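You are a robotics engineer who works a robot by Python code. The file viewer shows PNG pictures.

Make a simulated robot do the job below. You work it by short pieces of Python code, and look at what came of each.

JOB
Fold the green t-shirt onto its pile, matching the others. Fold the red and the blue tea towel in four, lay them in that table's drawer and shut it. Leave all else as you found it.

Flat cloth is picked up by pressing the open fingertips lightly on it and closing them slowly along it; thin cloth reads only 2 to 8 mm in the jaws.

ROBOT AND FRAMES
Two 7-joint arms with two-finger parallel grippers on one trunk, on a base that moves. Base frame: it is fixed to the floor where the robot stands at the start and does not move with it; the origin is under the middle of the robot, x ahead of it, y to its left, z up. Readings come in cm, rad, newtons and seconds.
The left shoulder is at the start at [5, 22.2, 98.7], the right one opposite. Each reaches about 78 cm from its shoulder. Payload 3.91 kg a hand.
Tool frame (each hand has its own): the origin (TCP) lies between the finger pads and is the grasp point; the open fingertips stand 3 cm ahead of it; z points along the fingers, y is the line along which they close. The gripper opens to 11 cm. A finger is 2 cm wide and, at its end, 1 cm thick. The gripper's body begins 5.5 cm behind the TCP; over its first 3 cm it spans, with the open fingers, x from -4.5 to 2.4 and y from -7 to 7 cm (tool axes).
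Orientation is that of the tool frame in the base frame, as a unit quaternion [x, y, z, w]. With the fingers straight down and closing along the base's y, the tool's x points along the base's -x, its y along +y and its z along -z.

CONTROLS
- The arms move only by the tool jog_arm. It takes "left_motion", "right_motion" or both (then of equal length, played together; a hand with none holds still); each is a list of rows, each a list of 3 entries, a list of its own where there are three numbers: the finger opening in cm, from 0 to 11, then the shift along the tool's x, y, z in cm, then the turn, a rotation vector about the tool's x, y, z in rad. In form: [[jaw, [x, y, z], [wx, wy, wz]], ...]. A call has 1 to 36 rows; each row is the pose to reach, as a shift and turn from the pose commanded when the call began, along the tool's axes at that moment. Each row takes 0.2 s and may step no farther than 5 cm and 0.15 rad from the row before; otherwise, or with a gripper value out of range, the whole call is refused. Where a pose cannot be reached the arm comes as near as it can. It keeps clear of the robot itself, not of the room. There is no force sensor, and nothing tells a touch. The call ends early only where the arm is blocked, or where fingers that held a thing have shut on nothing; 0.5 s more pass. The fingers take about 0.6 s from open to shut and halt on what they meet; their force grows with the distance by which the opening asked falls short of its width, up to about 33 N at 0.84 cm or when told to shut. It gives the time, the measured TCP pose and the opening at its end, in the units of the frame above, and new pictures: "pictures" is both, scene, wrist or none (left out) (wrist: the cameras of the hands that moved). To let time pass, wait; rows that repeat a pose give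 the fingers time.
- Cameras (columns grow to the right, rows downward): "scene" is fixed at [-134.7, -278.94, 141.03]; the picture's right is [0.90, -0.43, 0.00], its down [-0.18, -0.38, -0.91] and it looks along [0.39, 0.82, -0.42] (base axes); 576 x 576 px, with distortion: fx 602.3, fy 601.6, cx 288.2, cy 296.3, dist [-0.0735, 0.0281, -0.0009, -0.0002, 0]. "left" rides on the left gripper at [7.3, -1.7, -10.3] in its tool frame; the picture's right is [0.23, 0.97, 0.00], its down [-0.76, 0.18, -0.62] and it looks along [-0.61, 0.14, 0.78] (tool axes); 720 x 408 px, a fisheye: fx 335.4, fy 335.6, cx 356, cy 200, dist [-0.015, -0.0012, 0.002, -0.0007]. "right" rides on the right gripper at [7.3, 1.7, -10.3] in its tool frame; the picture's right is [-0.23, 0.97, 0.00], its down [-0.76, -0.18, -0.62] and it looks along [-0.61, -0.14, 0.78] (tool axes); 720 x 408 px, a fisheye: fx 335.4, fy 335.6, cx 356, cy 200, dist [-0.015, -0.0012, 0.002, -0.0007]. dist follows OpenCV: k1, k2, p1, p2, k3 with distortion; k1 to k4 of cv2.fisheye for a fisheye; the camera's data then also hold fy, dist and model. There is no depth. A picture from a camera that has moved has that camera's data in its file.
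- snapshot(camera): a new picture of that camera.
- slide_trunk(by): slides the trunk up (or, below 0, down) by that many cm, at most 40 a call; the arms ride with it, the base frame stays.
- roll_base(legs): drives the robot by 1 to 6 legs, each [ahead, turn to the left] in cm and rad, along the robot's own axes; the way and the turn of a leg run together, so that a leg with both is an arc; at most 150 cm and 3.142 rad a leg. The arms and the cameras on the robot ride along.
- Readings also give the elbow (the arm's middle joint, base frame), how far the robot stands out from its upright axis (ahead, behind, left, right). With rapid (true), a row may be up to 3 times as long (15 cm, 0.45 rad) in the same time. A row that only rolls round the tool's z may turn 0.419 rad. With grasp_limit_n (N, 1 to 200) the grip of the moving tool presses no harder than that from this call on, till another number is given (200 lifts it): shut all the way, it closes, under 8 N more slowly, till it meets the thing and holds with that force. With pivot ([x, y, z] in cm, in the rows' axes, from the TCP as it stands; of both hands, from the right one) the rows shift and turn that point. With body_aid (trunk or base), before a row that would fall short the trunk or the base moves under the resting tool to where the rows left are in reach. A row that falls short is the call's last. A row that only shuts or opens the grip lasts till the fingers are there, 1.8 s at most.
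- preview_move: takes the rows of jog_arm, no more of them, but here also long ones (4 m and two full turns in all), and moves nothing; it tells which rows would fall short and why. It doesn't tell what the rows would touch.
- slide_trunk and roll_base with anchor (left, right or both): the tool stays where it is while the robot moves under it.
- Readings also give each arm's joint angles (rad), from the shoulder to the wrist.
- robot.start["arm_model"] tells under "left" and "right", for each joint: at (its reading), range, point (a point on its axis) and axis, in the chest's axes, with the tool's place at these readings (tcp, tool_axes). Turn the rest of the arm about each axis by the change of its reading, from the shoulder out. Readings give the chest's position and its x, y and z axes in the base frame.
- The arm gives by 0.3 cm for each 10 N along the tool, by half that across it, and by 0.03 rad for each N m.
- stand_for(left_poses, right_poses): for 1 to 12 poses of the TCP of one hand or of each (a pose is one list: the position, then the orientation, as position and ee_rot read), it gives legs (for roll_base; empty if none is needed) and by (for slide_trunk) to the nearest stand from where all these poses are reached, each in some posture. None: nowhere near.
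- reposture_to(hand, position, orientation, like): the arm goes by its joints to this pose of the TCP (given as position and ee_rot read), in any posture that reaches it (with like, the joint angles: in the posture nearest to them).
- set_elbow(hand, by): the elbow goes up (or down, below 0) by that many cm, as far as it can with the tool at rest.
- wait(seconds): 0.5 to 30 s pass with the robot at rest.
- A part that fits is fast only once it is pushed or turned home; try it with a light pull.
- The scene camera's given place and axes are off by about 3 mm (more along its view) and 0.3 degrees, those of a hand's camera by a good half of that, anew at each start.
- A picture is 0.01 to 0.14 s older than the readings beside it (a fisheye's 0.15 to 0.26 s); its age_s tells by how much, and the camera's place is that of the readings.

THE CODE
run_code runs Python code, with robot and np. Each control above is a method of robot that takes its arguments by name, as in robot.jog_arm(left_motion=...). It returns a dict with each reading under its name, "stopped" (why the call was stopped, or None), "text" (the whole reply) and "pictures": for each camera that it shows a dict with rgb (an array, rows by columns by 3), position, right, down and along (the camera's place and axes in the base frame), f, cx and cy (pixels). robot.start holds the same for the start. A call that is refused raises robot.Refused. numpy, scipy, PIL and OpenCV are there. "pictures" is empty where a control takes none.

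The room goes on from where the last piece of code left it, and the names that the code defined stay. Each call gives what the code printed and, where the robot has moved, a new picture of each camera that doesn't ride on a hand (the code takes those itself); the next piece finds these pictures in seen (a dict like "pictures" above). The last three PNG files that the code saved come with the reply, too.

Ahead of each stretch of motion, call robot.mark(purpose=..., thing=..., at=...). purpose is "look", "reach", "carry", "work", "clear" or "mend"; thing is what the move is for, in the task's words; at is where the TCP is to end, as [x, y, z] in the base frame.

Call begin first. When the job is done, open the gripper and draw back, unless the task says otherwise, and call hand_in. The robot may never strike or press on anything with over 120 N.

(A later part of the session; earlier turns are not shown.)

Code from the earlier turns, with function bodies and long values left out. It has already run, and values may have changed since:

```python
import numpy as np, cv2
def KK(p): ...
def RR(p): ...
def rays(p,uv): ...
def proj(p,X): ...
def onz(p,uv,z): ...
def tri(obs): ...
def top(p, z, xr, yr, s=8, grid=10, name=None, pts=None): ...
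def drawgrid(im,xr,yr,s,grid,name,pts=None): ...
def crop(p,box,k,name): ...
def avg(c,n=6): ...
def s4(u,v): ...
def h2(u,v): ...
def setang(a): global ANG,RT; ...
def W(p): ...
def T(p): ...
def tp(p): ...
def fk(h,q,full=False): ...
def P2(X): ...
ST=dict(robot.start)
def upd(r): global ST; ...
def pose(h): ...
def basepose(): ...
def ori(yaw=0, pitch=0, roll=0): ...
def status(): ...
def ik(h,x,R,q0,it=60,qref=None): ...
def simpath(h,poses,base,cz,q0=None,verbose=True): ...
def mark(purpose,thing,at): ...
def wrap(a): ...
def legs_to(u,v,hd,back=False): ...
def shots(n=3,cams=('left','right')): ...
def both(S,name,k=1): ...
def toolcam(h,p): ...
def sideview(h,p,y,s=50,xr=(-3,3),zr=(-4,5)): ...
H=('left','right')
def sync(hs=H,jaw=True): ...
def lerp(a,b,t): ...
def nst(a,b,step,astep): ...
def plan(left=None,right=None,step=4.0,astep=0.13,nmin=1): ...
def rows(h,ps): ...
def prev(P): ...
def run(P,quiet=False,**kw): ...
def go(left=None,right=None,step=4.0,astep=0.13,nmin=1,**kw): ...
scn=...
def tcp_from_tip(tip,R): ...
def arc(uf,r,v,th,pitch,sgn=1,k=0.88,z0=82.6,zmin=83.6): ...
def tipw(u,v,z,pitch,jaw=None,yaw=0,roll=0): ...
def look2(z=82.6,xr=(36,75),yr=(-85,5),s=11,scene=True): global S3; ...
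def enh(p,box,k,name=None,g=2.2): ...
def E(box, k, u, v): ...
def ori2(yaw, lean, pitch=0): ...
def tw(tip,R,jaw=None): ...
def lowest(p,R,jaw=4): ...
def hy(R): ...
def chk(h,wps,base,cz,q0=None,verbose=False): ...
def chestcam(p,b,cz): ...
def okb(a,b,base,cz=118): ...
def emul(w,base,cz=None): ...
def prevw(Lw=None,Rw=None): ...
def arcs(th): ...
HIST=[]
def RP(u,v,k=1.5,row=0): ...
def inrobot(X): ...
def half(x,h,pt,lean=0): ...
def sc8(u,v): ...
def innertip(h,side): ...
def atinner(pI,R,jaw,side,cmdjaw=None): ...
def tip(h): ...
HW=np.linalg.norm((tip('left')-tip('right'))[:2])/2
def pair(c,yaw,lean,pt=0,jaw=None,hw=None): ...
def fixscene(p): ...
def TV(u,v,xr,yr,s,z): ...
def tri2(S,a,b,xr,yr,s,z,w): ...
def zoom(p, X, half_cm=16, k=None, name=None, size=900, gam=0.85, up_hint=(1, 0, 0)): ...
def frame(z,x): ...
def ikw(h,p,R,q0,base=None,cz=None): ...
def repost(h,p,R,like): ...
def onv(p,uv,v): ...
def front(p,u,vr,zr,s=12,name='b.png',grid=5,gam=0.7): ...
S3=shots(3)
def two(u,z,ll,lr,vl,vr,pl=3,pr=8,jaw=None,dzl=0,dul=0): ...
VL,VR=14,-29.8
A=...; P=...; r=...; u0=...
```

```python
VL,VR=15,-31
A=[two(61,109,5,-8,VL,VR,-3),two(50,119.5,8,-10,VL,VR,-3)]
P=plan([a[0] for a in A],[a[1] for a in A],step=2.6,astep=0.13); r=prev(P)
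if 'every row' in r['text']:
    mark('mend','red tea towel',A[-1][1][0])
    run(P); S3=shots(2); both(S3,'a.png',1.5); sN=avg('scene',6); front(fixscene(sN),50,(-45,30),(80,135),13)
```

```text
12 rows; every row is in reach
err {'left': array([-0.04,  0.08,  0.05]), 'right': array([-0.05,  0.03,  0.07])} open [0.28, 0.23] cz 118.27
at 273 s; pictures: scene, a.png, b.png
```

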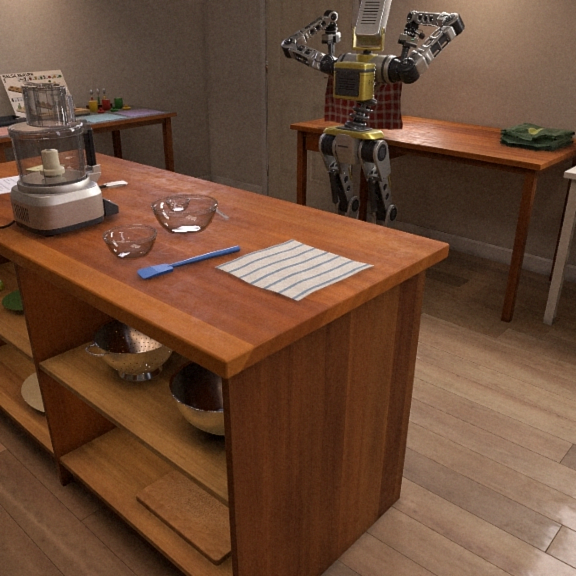

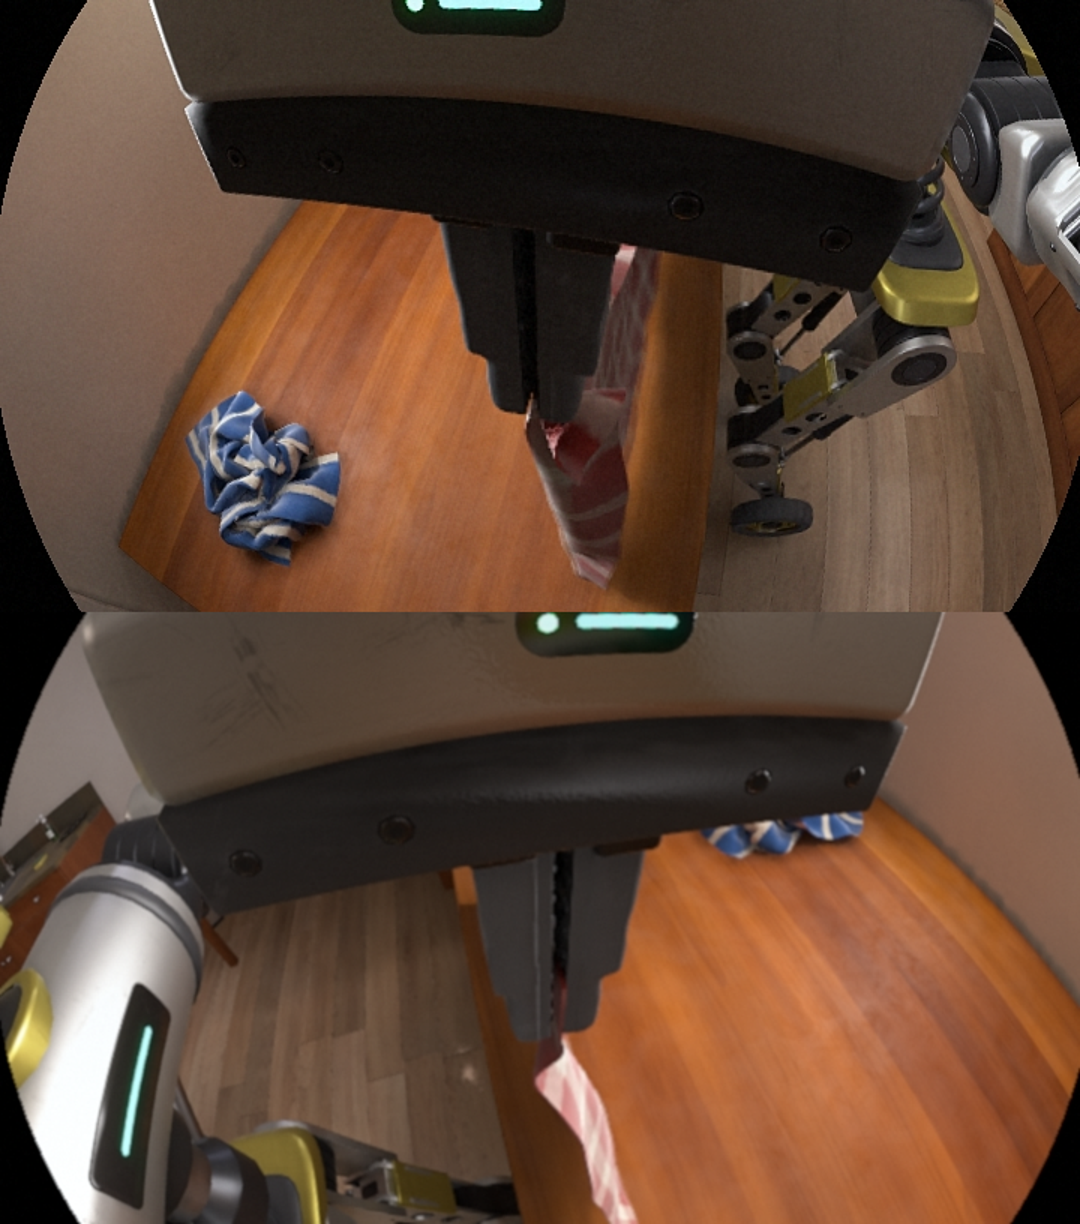

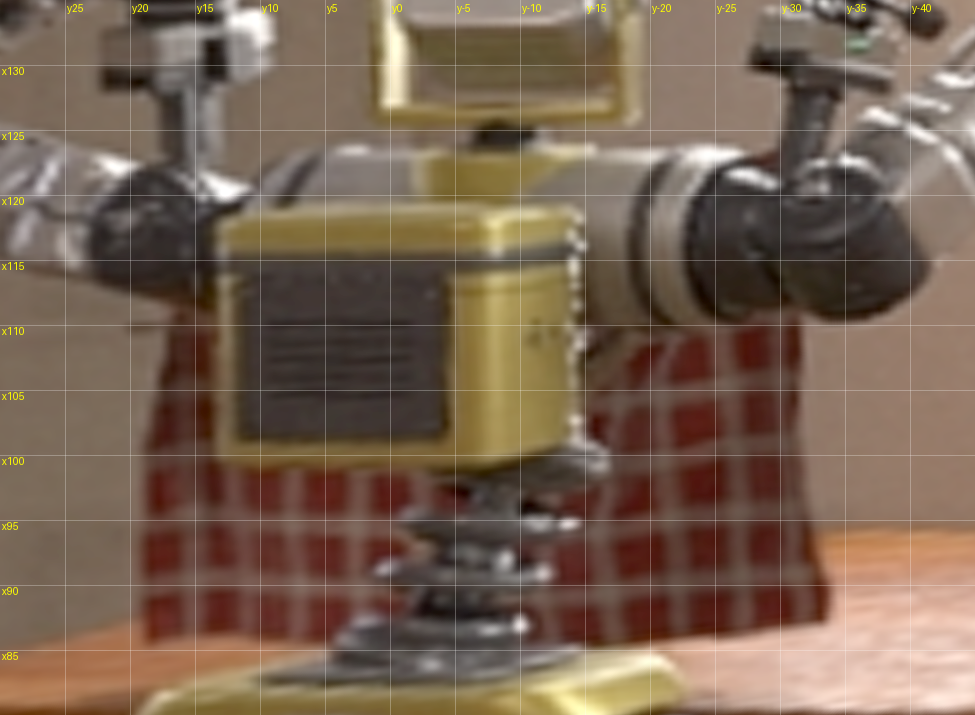

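```python
VL,VR=15.1,-31.2
A=[two(50.5,116.6,8,-12,VL,VR,-3,dzl=0.7),two(55,114.3,6,-15,VL,VR,-3,dzl=0.7),two(61,110,3,-15,VL,VR,-3,dzl=0.7),two(68,104.3,5,-10,VL,VR,-3,dzl=0.7),two(74,98.8,10,0,VL,VR,-5,dzl=0.7)]
P=plan([a[0] for a in A],[a[1] for a in A],step=[1.5,1.3,1.6,1.8,1.8],astep=0.13); r=prev(P)
if 'every row' in r['text']:
    mark('work','red tea towel',A[-1][1][0])
    run(P); look2(z=82.3,xr=(42,84),yr=(-40,32),s=13,scene=False); sN=scn(box=(290,40,450,160),k=7); HIST.append((dict(ST),S3))
```

```text
21 rows; every row is in reach
err {'left': array([-0.03,  0.09,  0.08]), 'right': array([ 0.  , -0.15, -0.02])} open [0.28, 0.23] cz 118.25
at 278 s; pictures: scene, a.png, b.png, s.png
```

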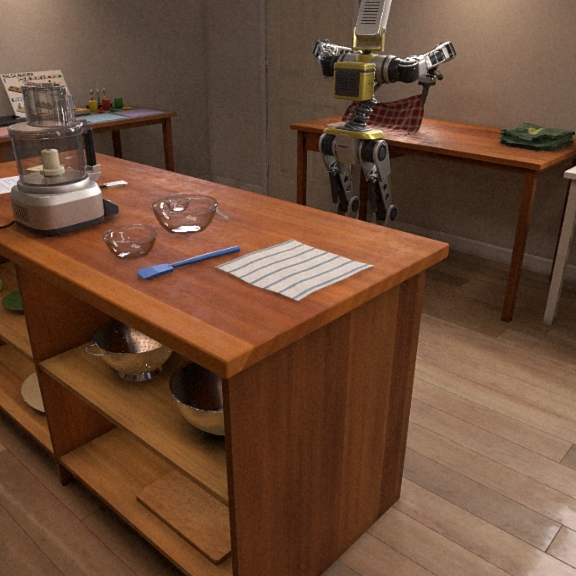

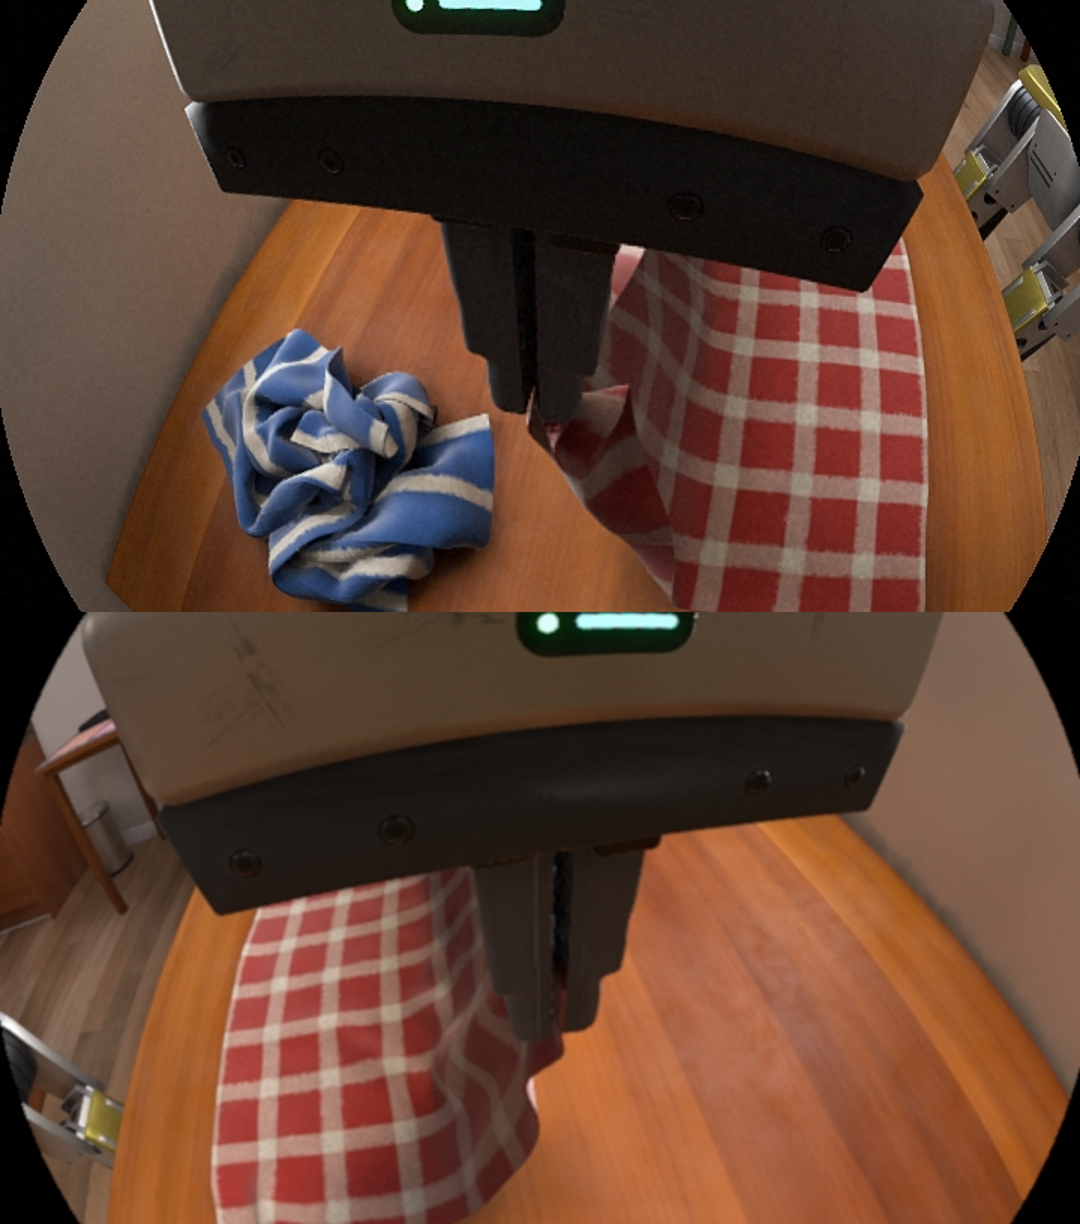

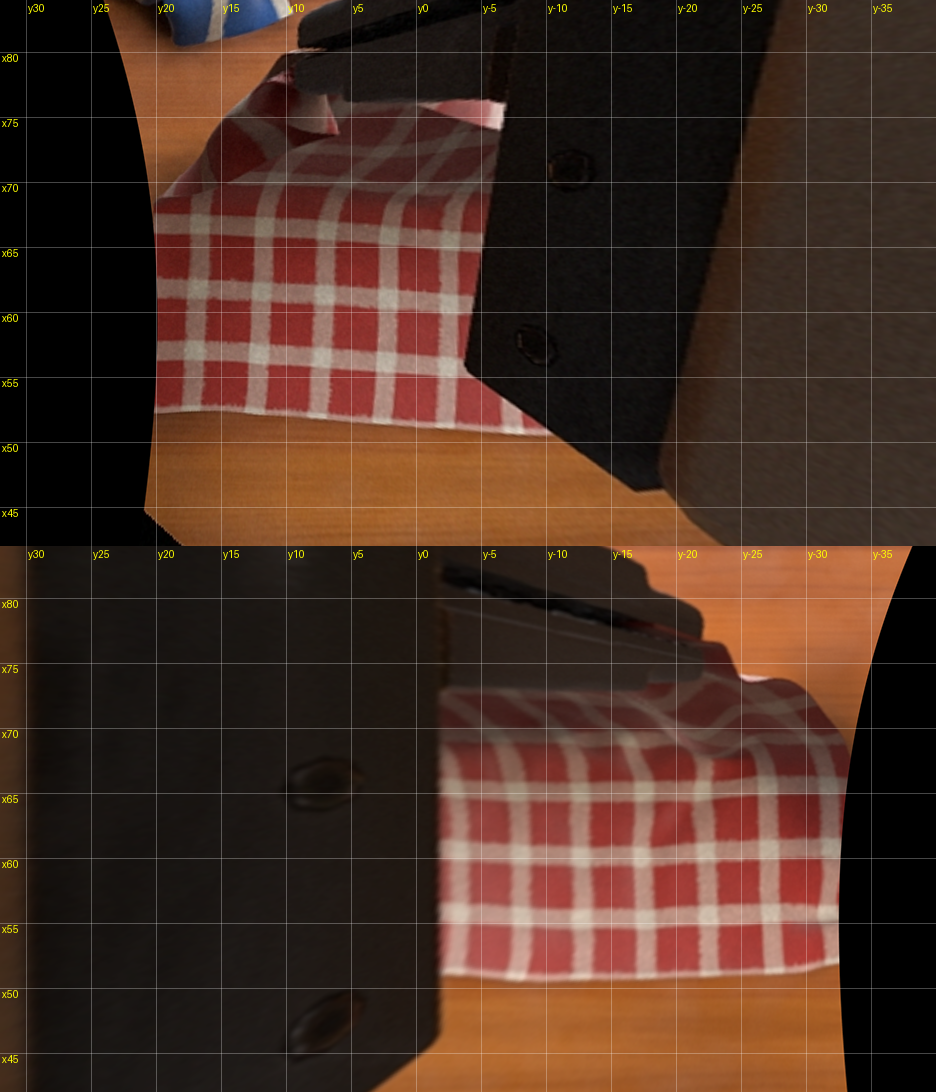

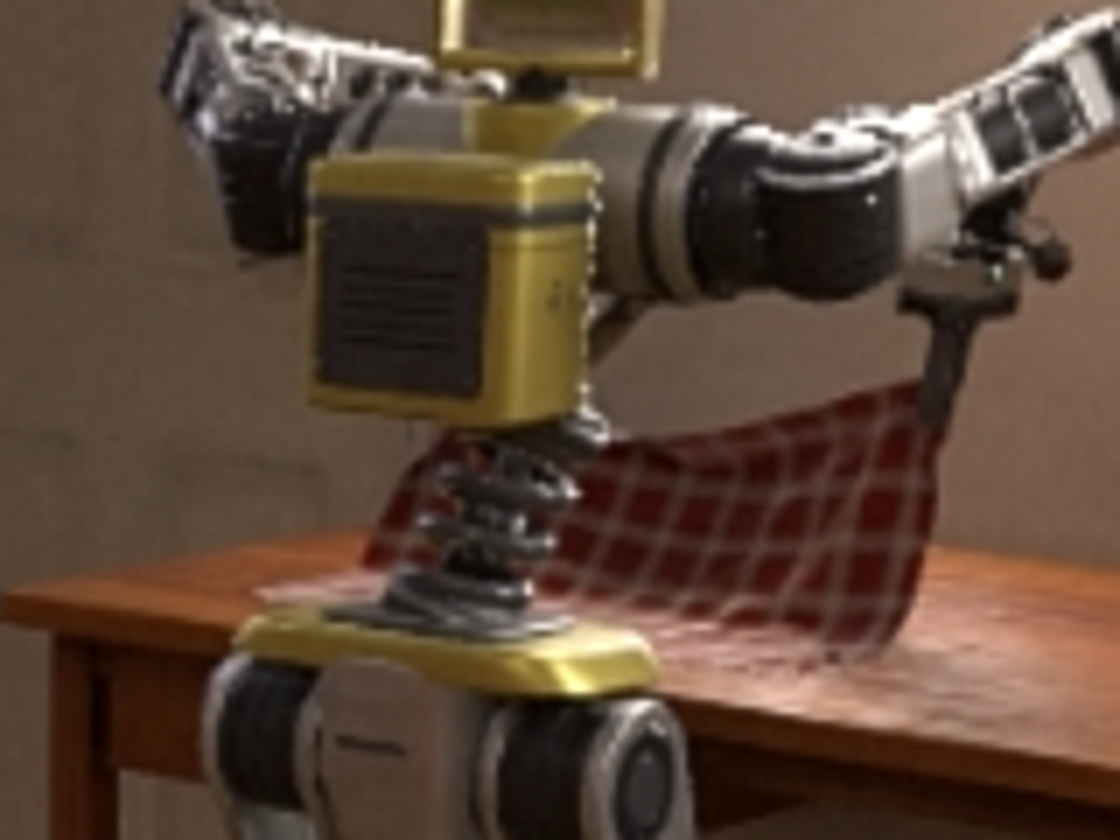

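```python
VL,VR=15.3,-31.4
A=[two(70,97.5,12,5,VL,VR,-3,5,dzl=1.0),two(64,94,20,18,VL,VR,0,3,dzl=0.9,dul=-0.3),two(58.5,89,28,28,VL,VR,0,0,dzl=0.6,dul=-0.5),two(54.8,84.5,33,33,VL,VR,0,0,dzl=0,dul=-0.7)]
P=plan([a[0] for a in A],[a[1] for a in A],step=1.7,astep=0.13); r=prev(P)
if 'every row' in r['text']:
    mark('work','red tea towel',A[-1][1][0])
    run(P); look2(z=82.5,xr=(42,84),yr=(-40,32),s=13,scene=False); sN=scn(box=(290,70,450,160),k=8); HIST.append((dict(ST),S3))
```

```text
17 rows; every row is in reach
err {'left': array([-0.07,  0.05,  0.09]), 'right': array([ 0.03, -0.05,  0.11])} open [0.28, 0.23] cz 118.35
at 282 s; pictures: scene, a.png, b.png, s.png
```

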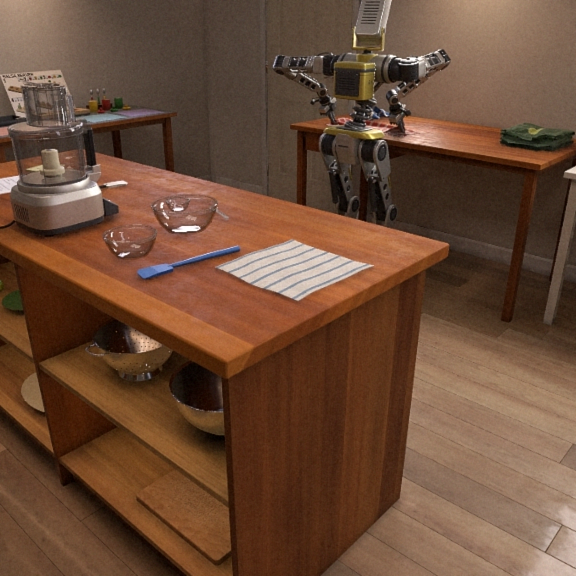

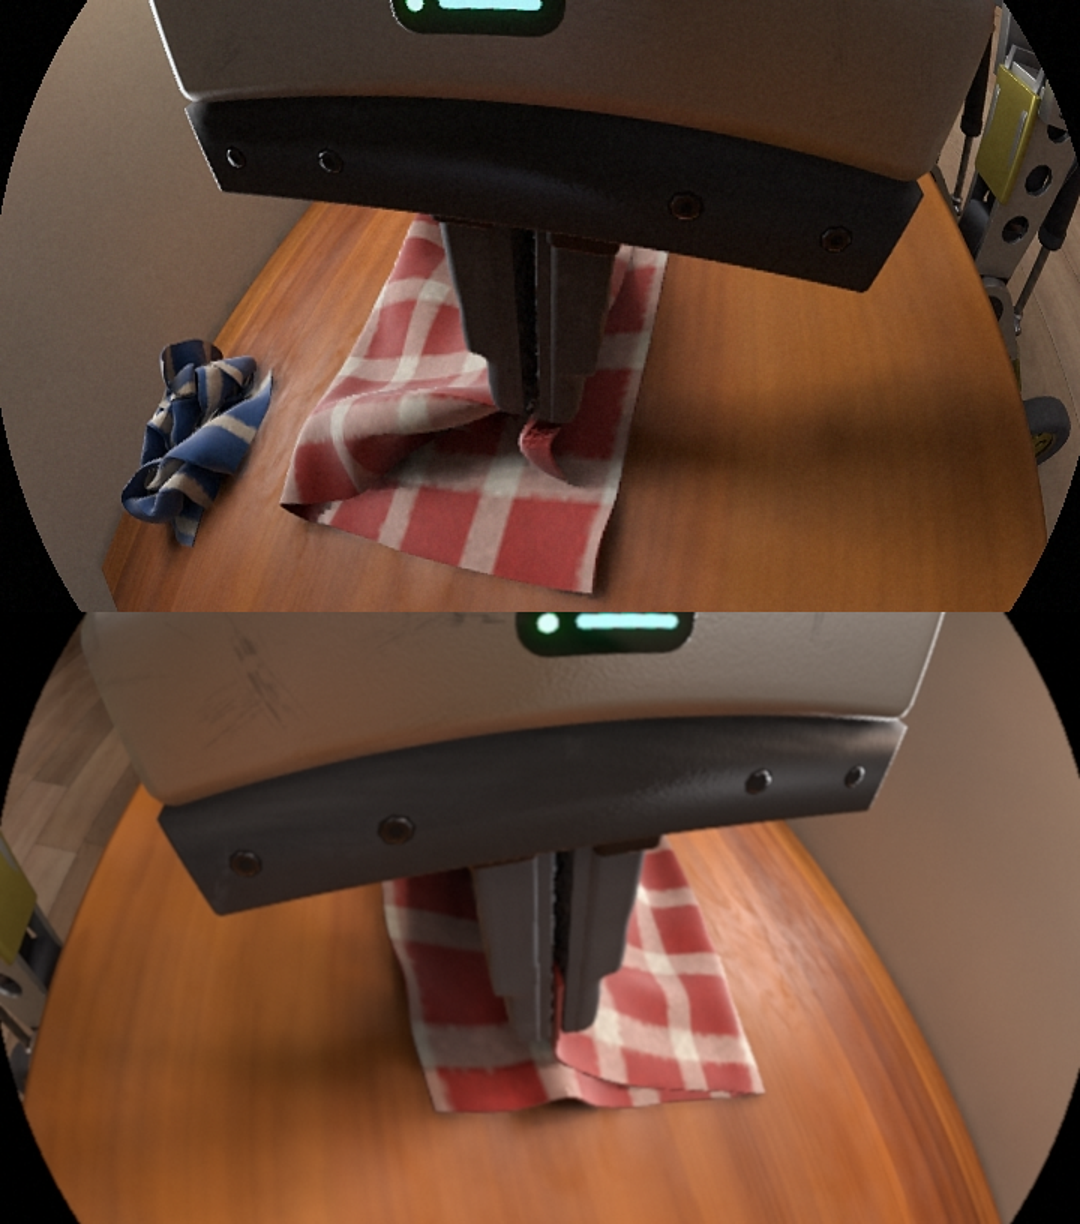

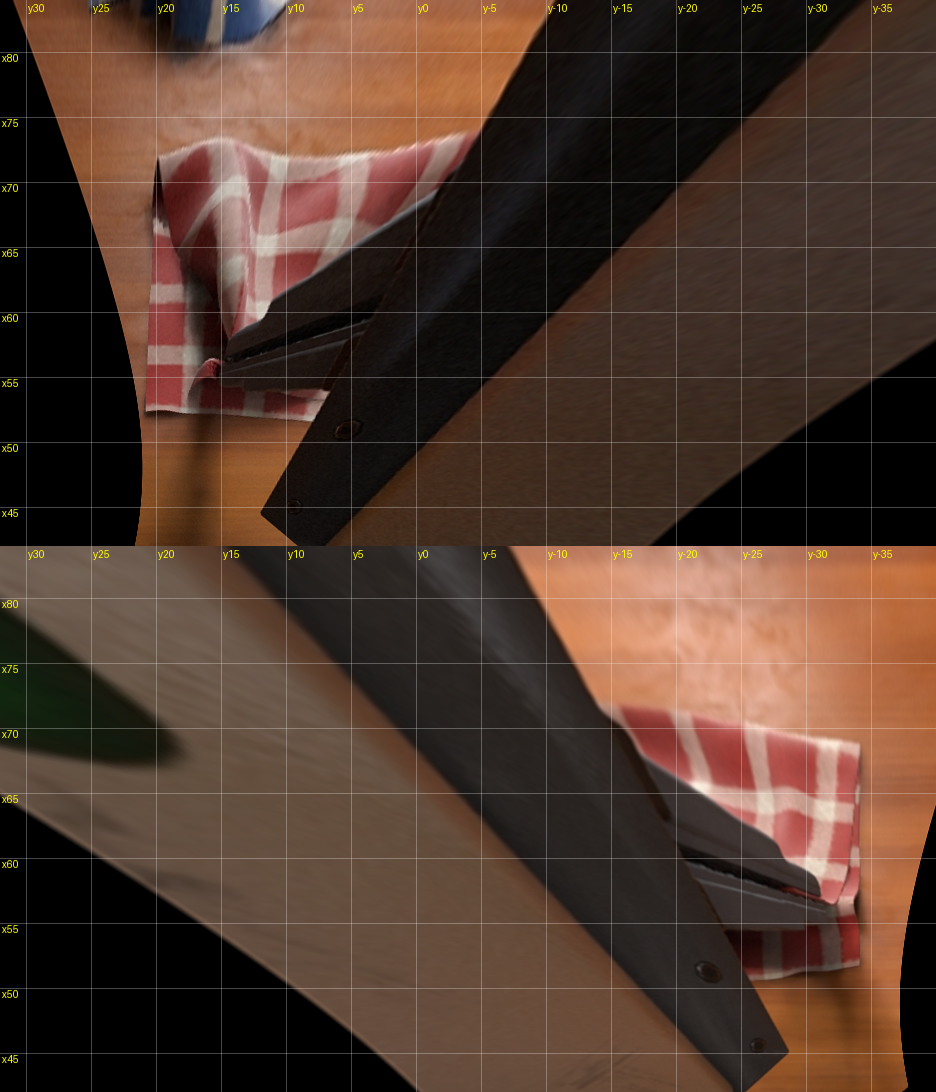

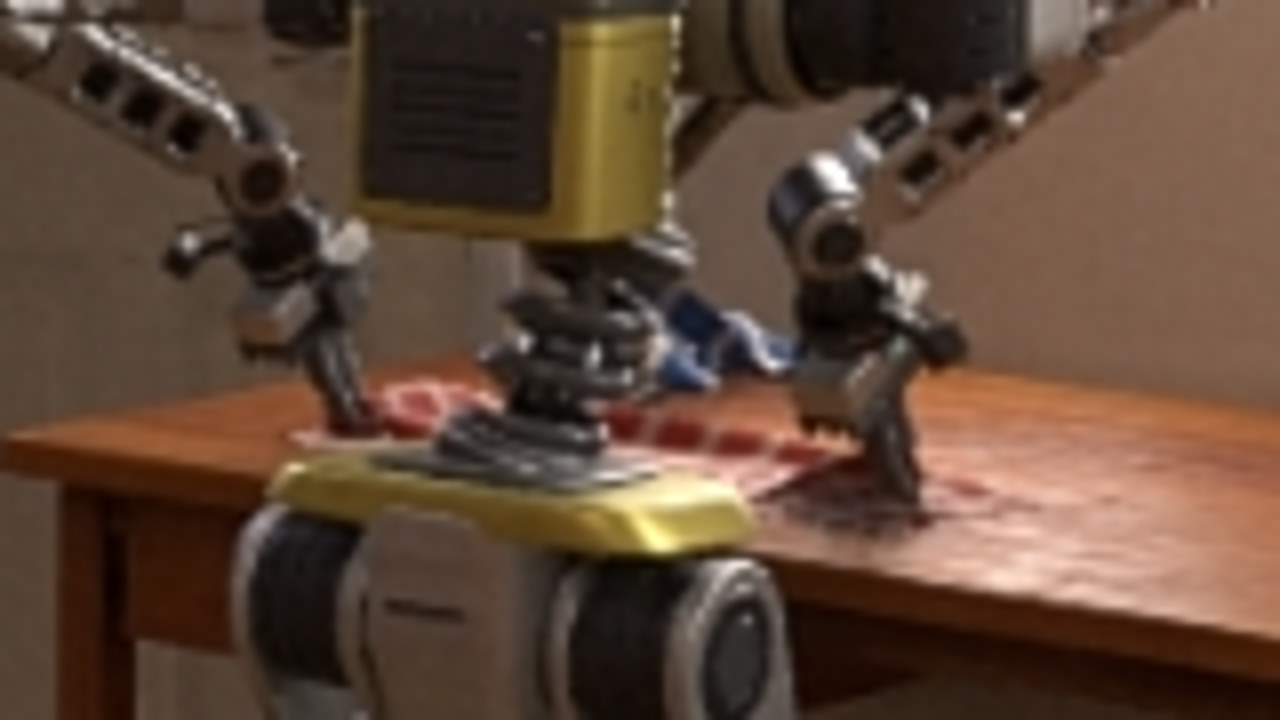

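```python
status()
import inspect
S=shots(2,['left','right'])
both(S,'b.png',1)
```

```text
t 282.1 base [ 18.22 -28.63   2.88] chest z 118.35 stopped None
left [52.45 15.35 87.02] z-axis [ 0.54  0.   -0.84] y-axis [0.84 0.   0.54] open 0.28 q [ 1.59  1.72 -2.17  2.08  0.87 -0.58 -0.9 ] elb [ 18.26  23.18 117.2 ]
right [ 53.25 -31.45  87.04] z-axis [ 0.54 -0.01 -0.84] y-axis [-0.84 -0.   -0.54] open 0.23 q [ 1.73  0.08 -2.31  2.17  0.78 -1.28  0.84] elb [ 53.87 -50.24 121.8 ]
at 282 s; pictures: b.png
```

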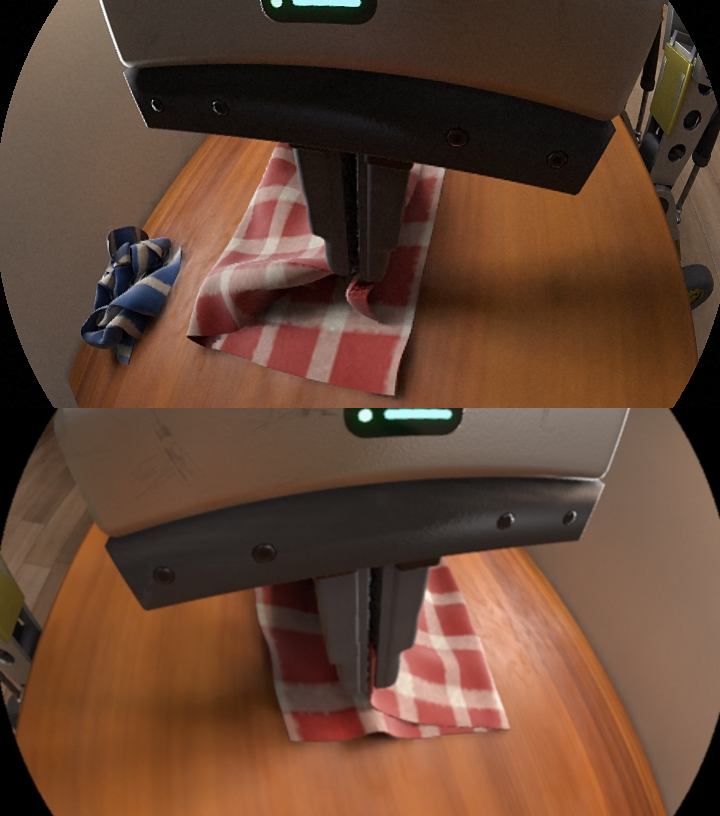

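```python
S=shots(6,['left','right'])
zl=zoom(S['left'],[58,16,83.5],13,name='a.png',size=1000)
zr=zoom(S['right'],[58,-31,83.5],13,name='b.png',size=700)
scn()
```

```text
at 282 s; pictures: a.png, b.png, s.png
```

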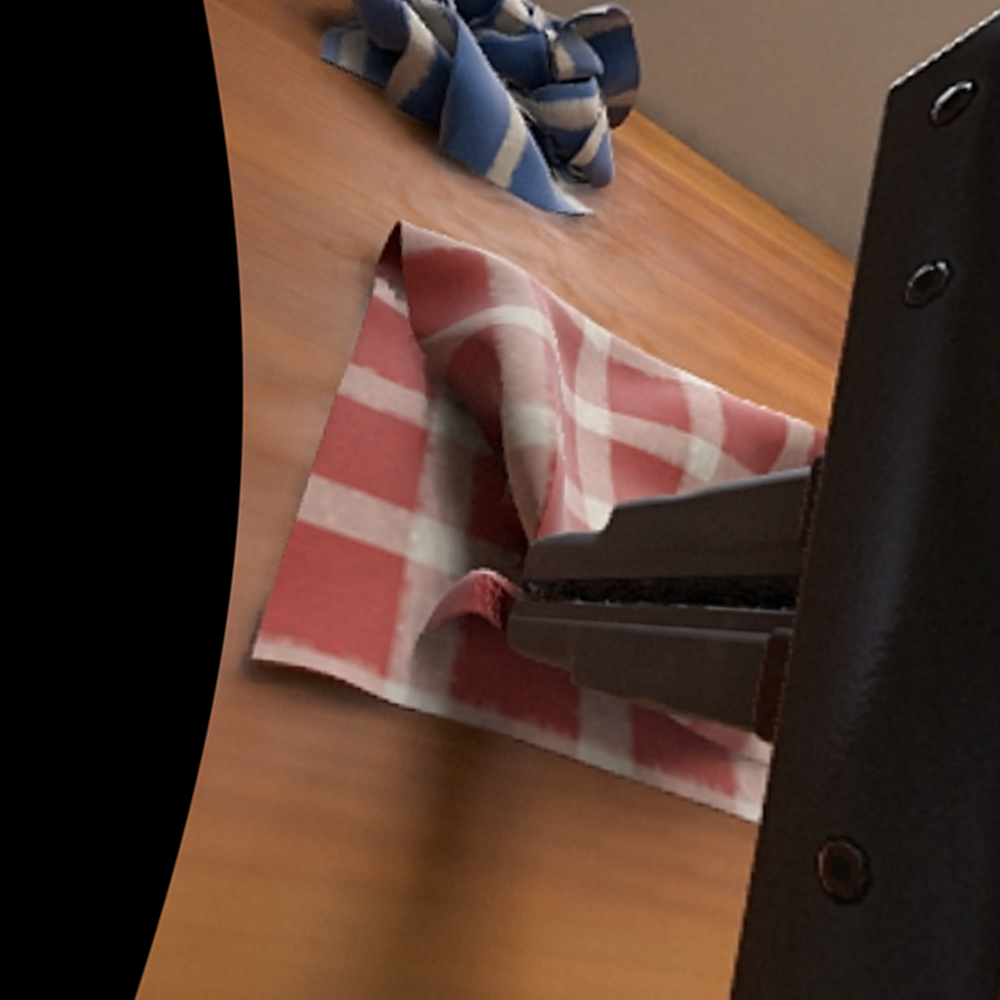

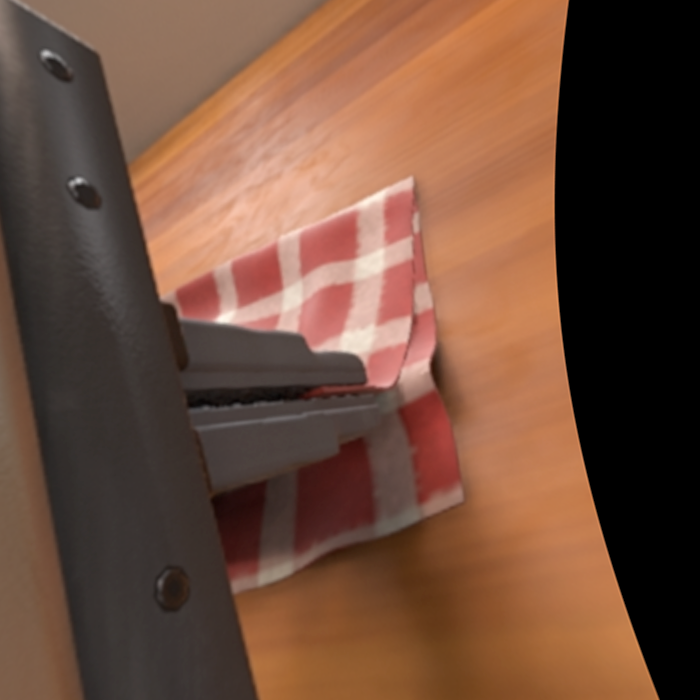

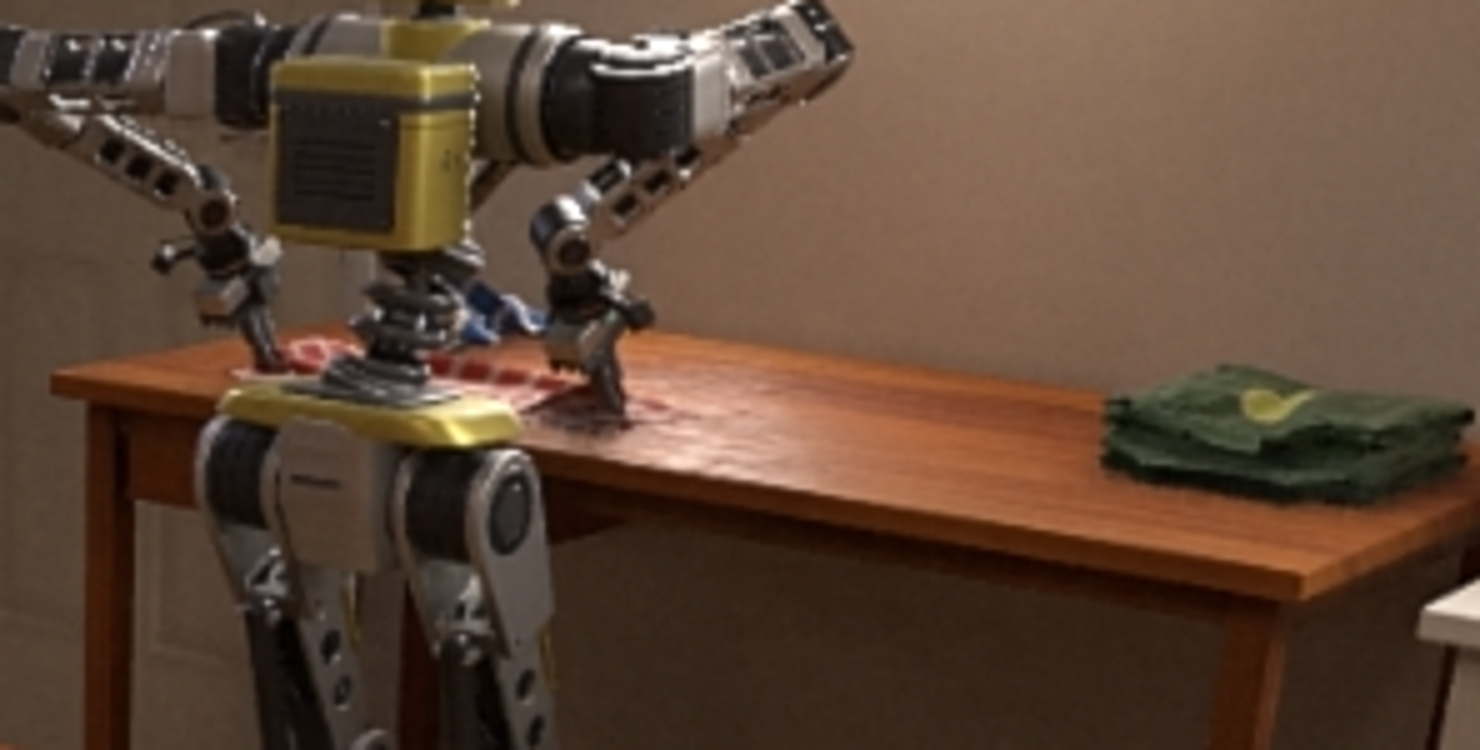

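```python
print(HW)
RL=ori2(-90,33,0); RR=ori2(90,-33,0)
L=[tw([53.5,15.7,83.8],RL,0),tw([53.4,15.8,83.8],RL,2.6),tw([51.0,17.3,84.6],RL,2.8),tw([48.5,18.5,88],RL,3.0),tw([54,14,100],ori2(-100,5,-10),4.5)]
R_=[tw([54.2,-31.4,83.8],RR,0),tw([54.1,-31.4,83.8],RR,2.6),tw([51.5,-31.4,84.6],RR,2.8),tw([49,-31.4,88],RR,3.0),tw([53,-24,100],ori2(65,-5,-10),4.5)]
print([lowest(*w) for w in L])
P=plan(L,R_,step=[1,1,1.5,2.5,4],nmin=[1,3,2,1,1]); r=prev(P)
```

```text
10.156010045687578
[{'tip': 83.3, 'body': 87.0, 'cam': 90.8}, {'tip': 82.6, 'body': 87.0, 'cam': 90.8}, {'tip': 83.4, 'body': 87.8, 'cam': 91.6}, {'tip': 86.7, 'body': 91.2, 'cam': 95.0}, {'tip': 99.5, 'body': 106.9, 'cam': 111.2}]
15 rows; every row is in reach
at 282 s; pictures: scene
```

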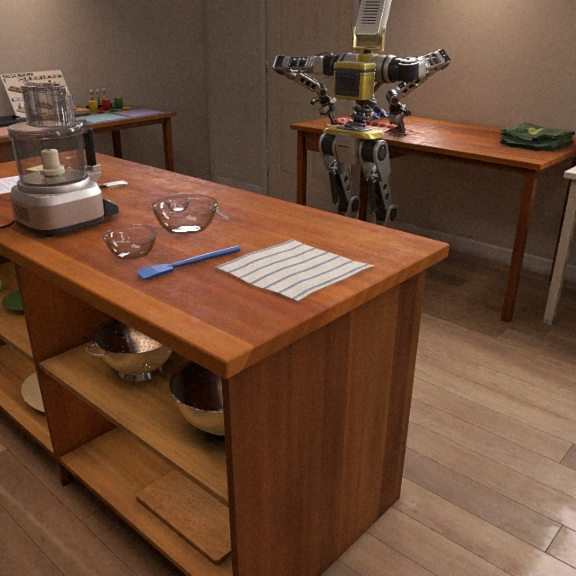

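```python
mark('clear','red tea towel',[54,14,103])
run(P)
look2(82.4,(42,82),(-42,30),12)
```

```text
err {'left': array([-0.04,  0.06,  0.09]), 'right': array([ 0.03, -0.03,  0.02])} open [4.53, 4.53] cz 118.29
Traceback (most recent call last):
  File "code86", line 3, in <module>
    look2(82.4,(42,82),(-42,30),12)
    ~~~~~^^^^^^^^^^^^^^^^^^^^^^^^^^
  File "code17", line 9, in look2
    a=np.array(top(S3['left'],z,xr,yr,s,grid=5,name='b.png'))
               ~~~^^^^^^^^^^^^^^^^^^^^^^^^^^^^^^^^^^^^^^^^^^
  File "code2", line 49, in top
    uv=proj(p,np.c_[X.ravel(),Y.ravel(),np.full(X.size,z)]).astype(np.float32)
       ~~~~^^^^^^^^^^^^^^^^^^^^^^^^^^^^^^^^^^^^^^^^^^^^^^^^
  File "code2", line 24, in proj
    c=(X-p['position'])@RR(p).T
                        ~~^^^
TypeError: 'numpy.ndarray' object is not callable
at 287 s; pictures: scene, a.png
```

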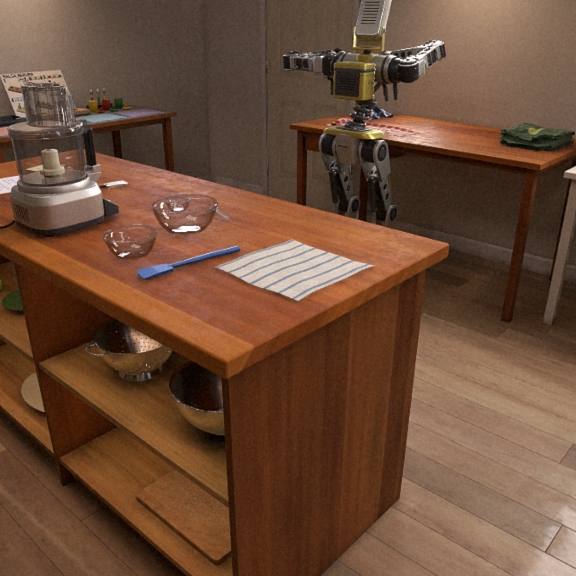

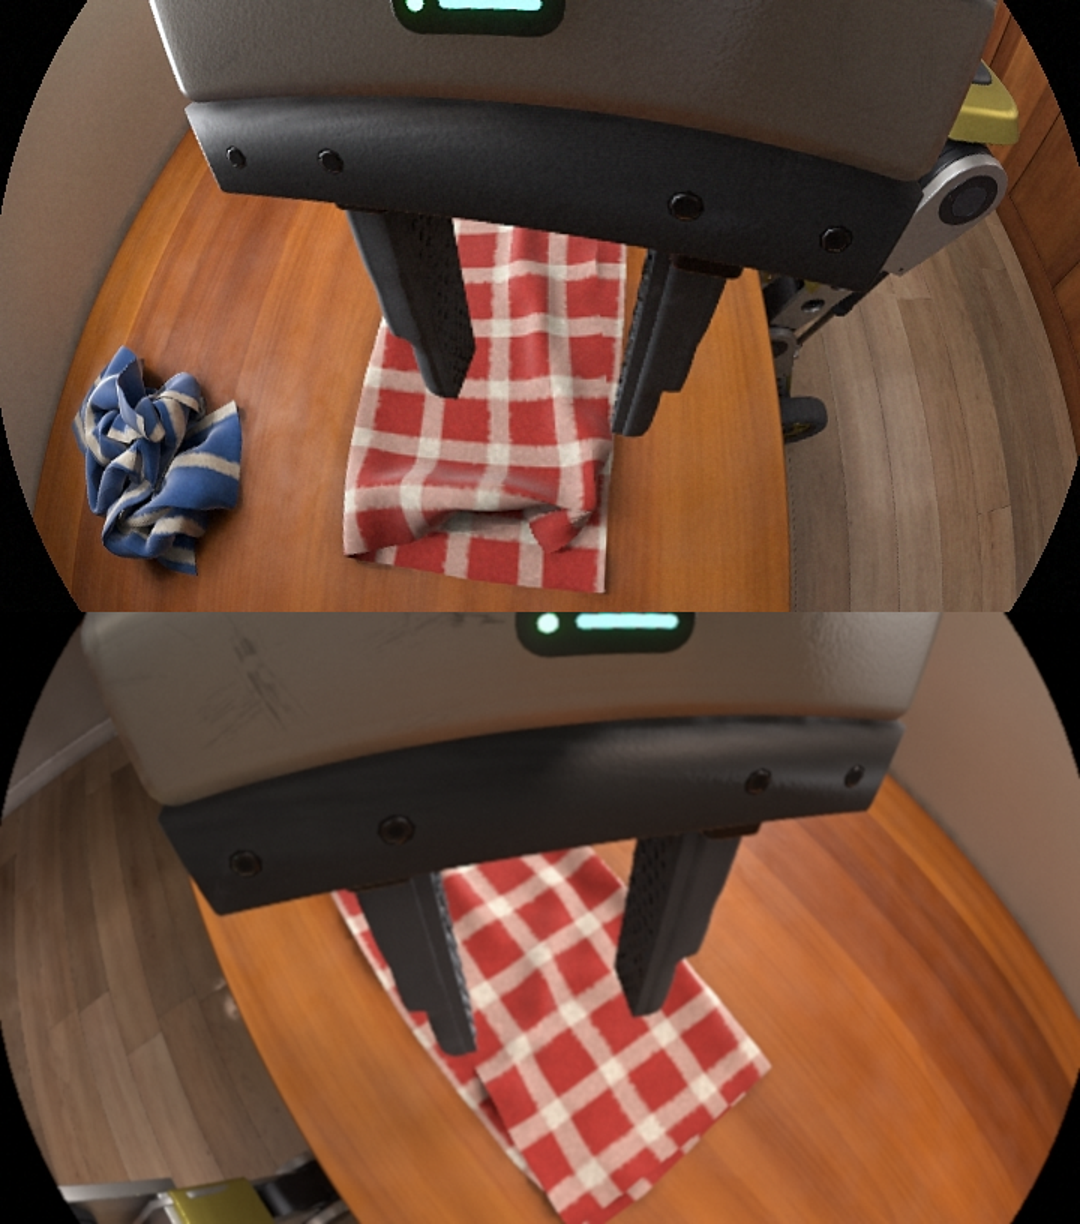

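```python
def RR(p): return np.array([p['right'],p['down'],p['along']],float)
look2(82.4,(42,82),(-42,30),12,scene=False)
zl=zoom(S3['left'],[60,14,83],11,name='c.png',size=1000)
HIST.append((dict(ST),S3))
```

```text
at 287 s; pictures: a.png, b.png, c.png
```

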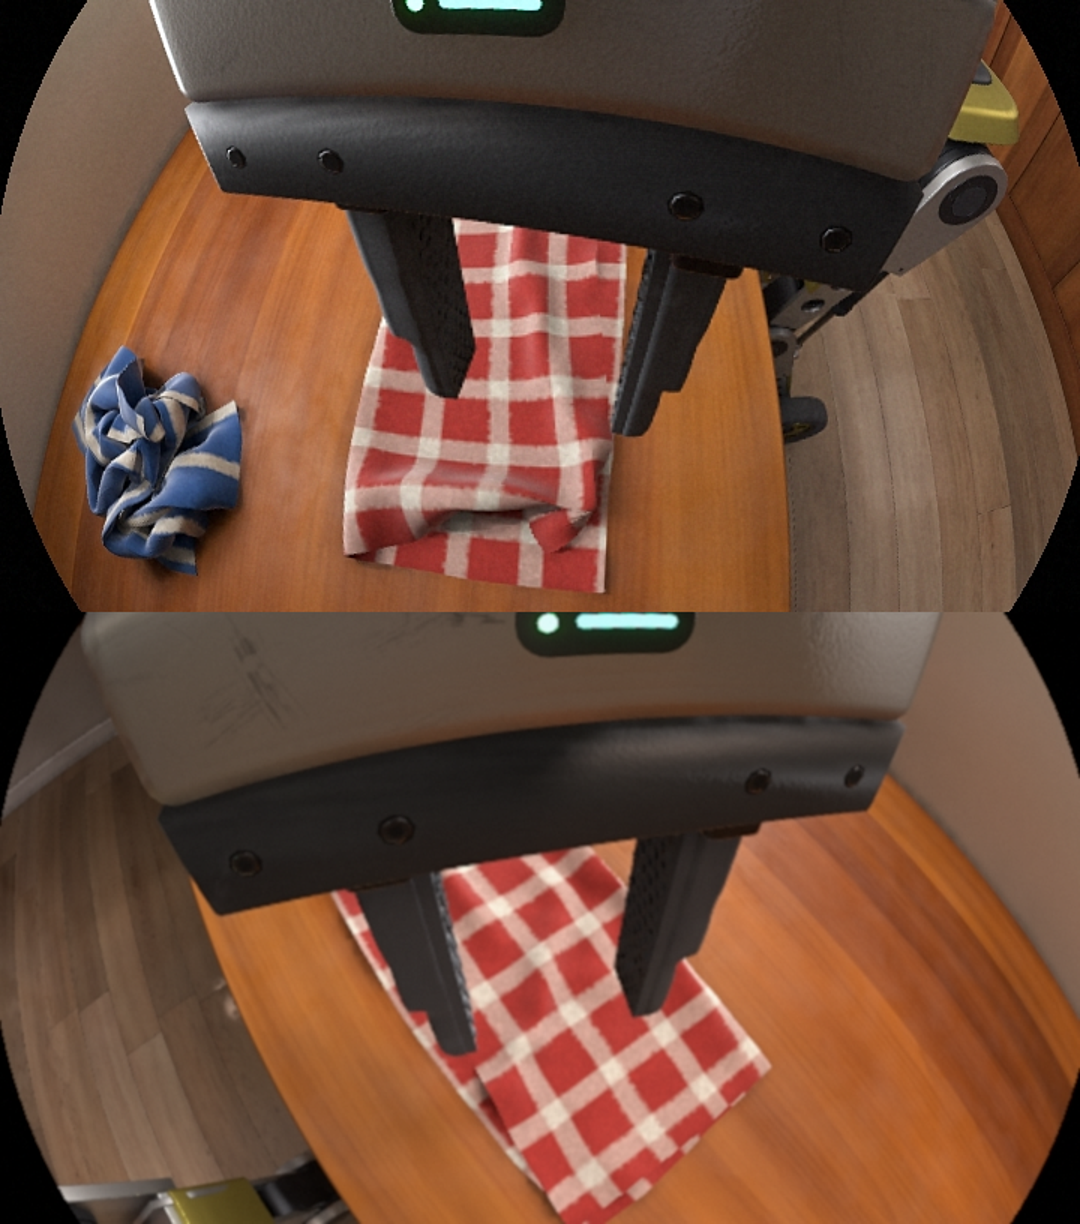

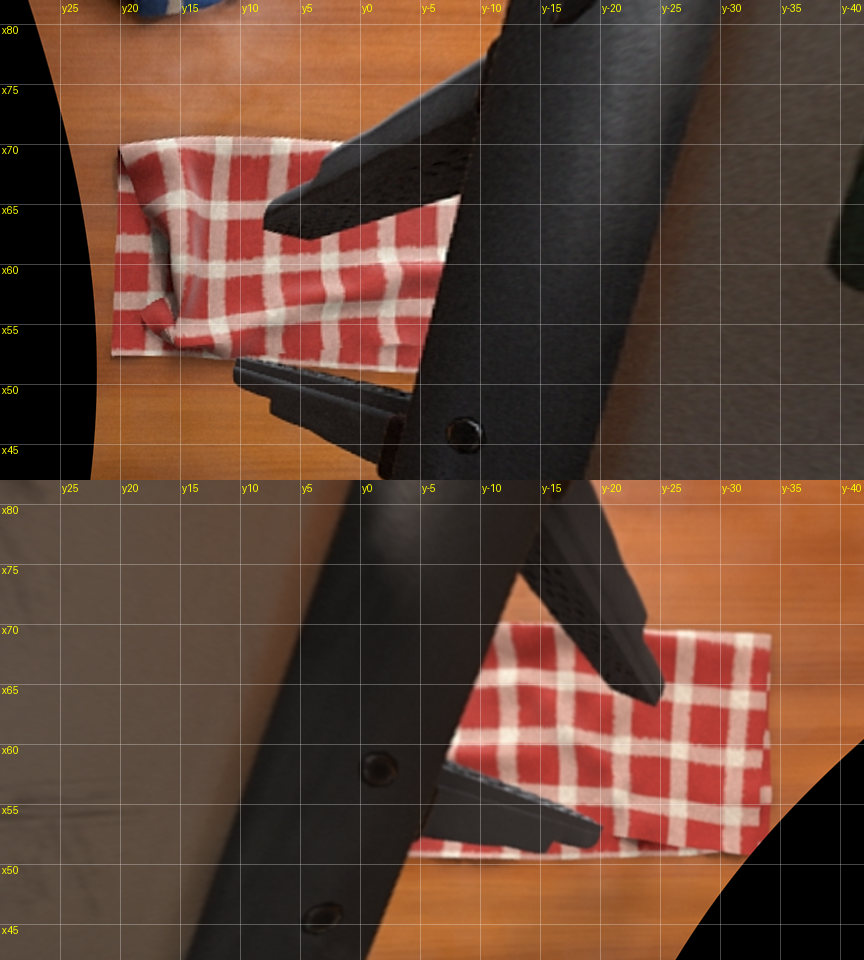

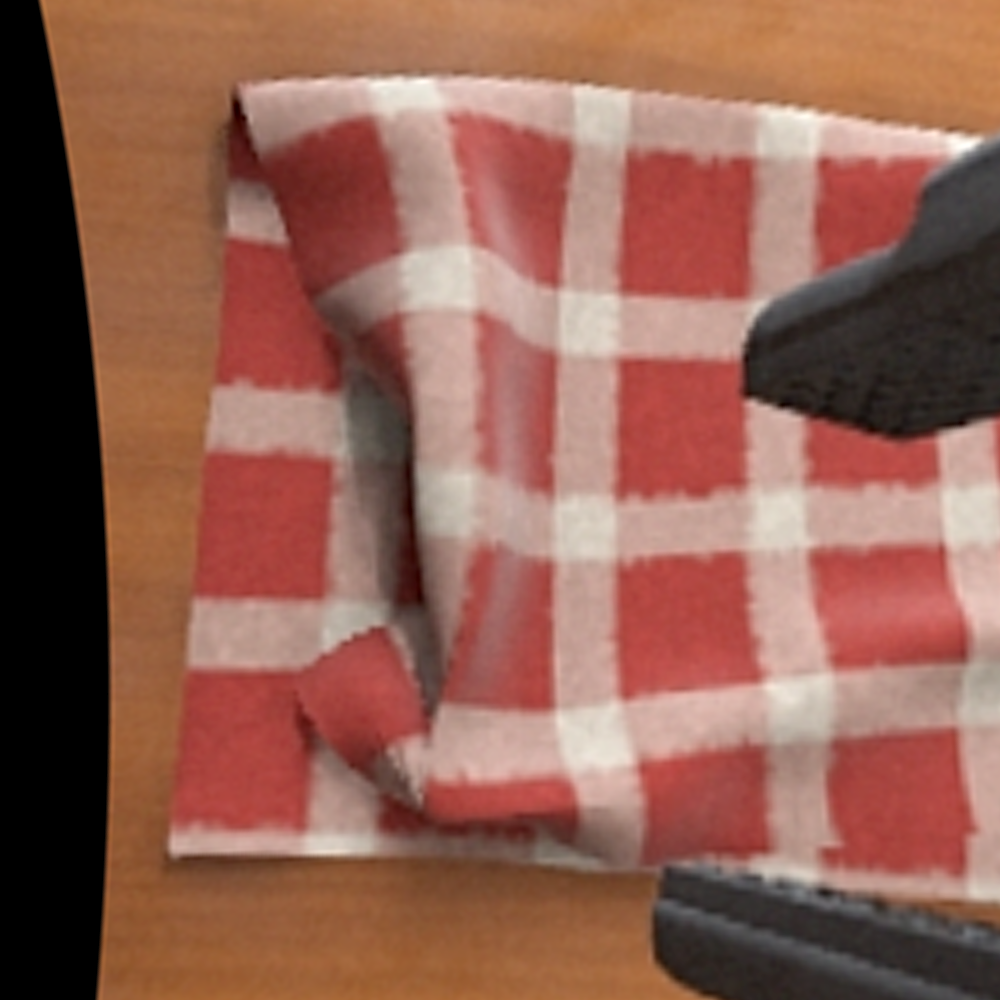

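```python
def tand(c,ang,z,hw,lean=0,pl=6,pr=8,jaw=None):
    # two hands side by side, cameras outward; ang=0: left at +v, closing along u; ang=-90: left far, closing along v
    d=np.array([-np.sin(np.radians(ang)),np.cos(np.radians(ang)),0]); c=np.array([c[0],c[1],z],float)
    return tw(c+hw*d,ori2(-90+ang,lean,pl),jaw),tw(c-hw*d,ori2(90+ang,-lean,pr),jaw)
def seq_ok(ws,base,cz):
    out=[]
    for i,h in enumerate(H):
        q=np.array(ST[h+'_joints'] if h+'_joints' in ST else [v for k,v in ST.items() if h in k and 'joint' in k][0],float)
        worst=0; qs=[]
        for w in ws:
            q,e=chk(h,[w[i]],base,cz,q); worst=max(worst,e); qs.append(q)
        qs=np.array(qs); out.append((worst,qs[:,3].min().round(2),qs[:,3].max().round(2),qs[:,1].min().round(2)))
    return out
print([k for k in ST])
```

```text
['stopped', 'text', 't', 'left_position', 'left_ee_rot', 'left_opening', 'left_joint angles', 'left_elbow', 'right_position', 'right_ee_rot', 'right_opening', 'right_joint angles', 'right_elbow', 'trunk travel left (down, up)', 'robot x, y, heading', 'stands out', 'chest position', 'chest axes', 'pictures', 'arm_model', "left joints allow a turn about the tool's z of", "right joints allow a turn about the tool's z of", 'stopped in leg 3']
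at 287 s; pictures: none, as the robot has not moved
```

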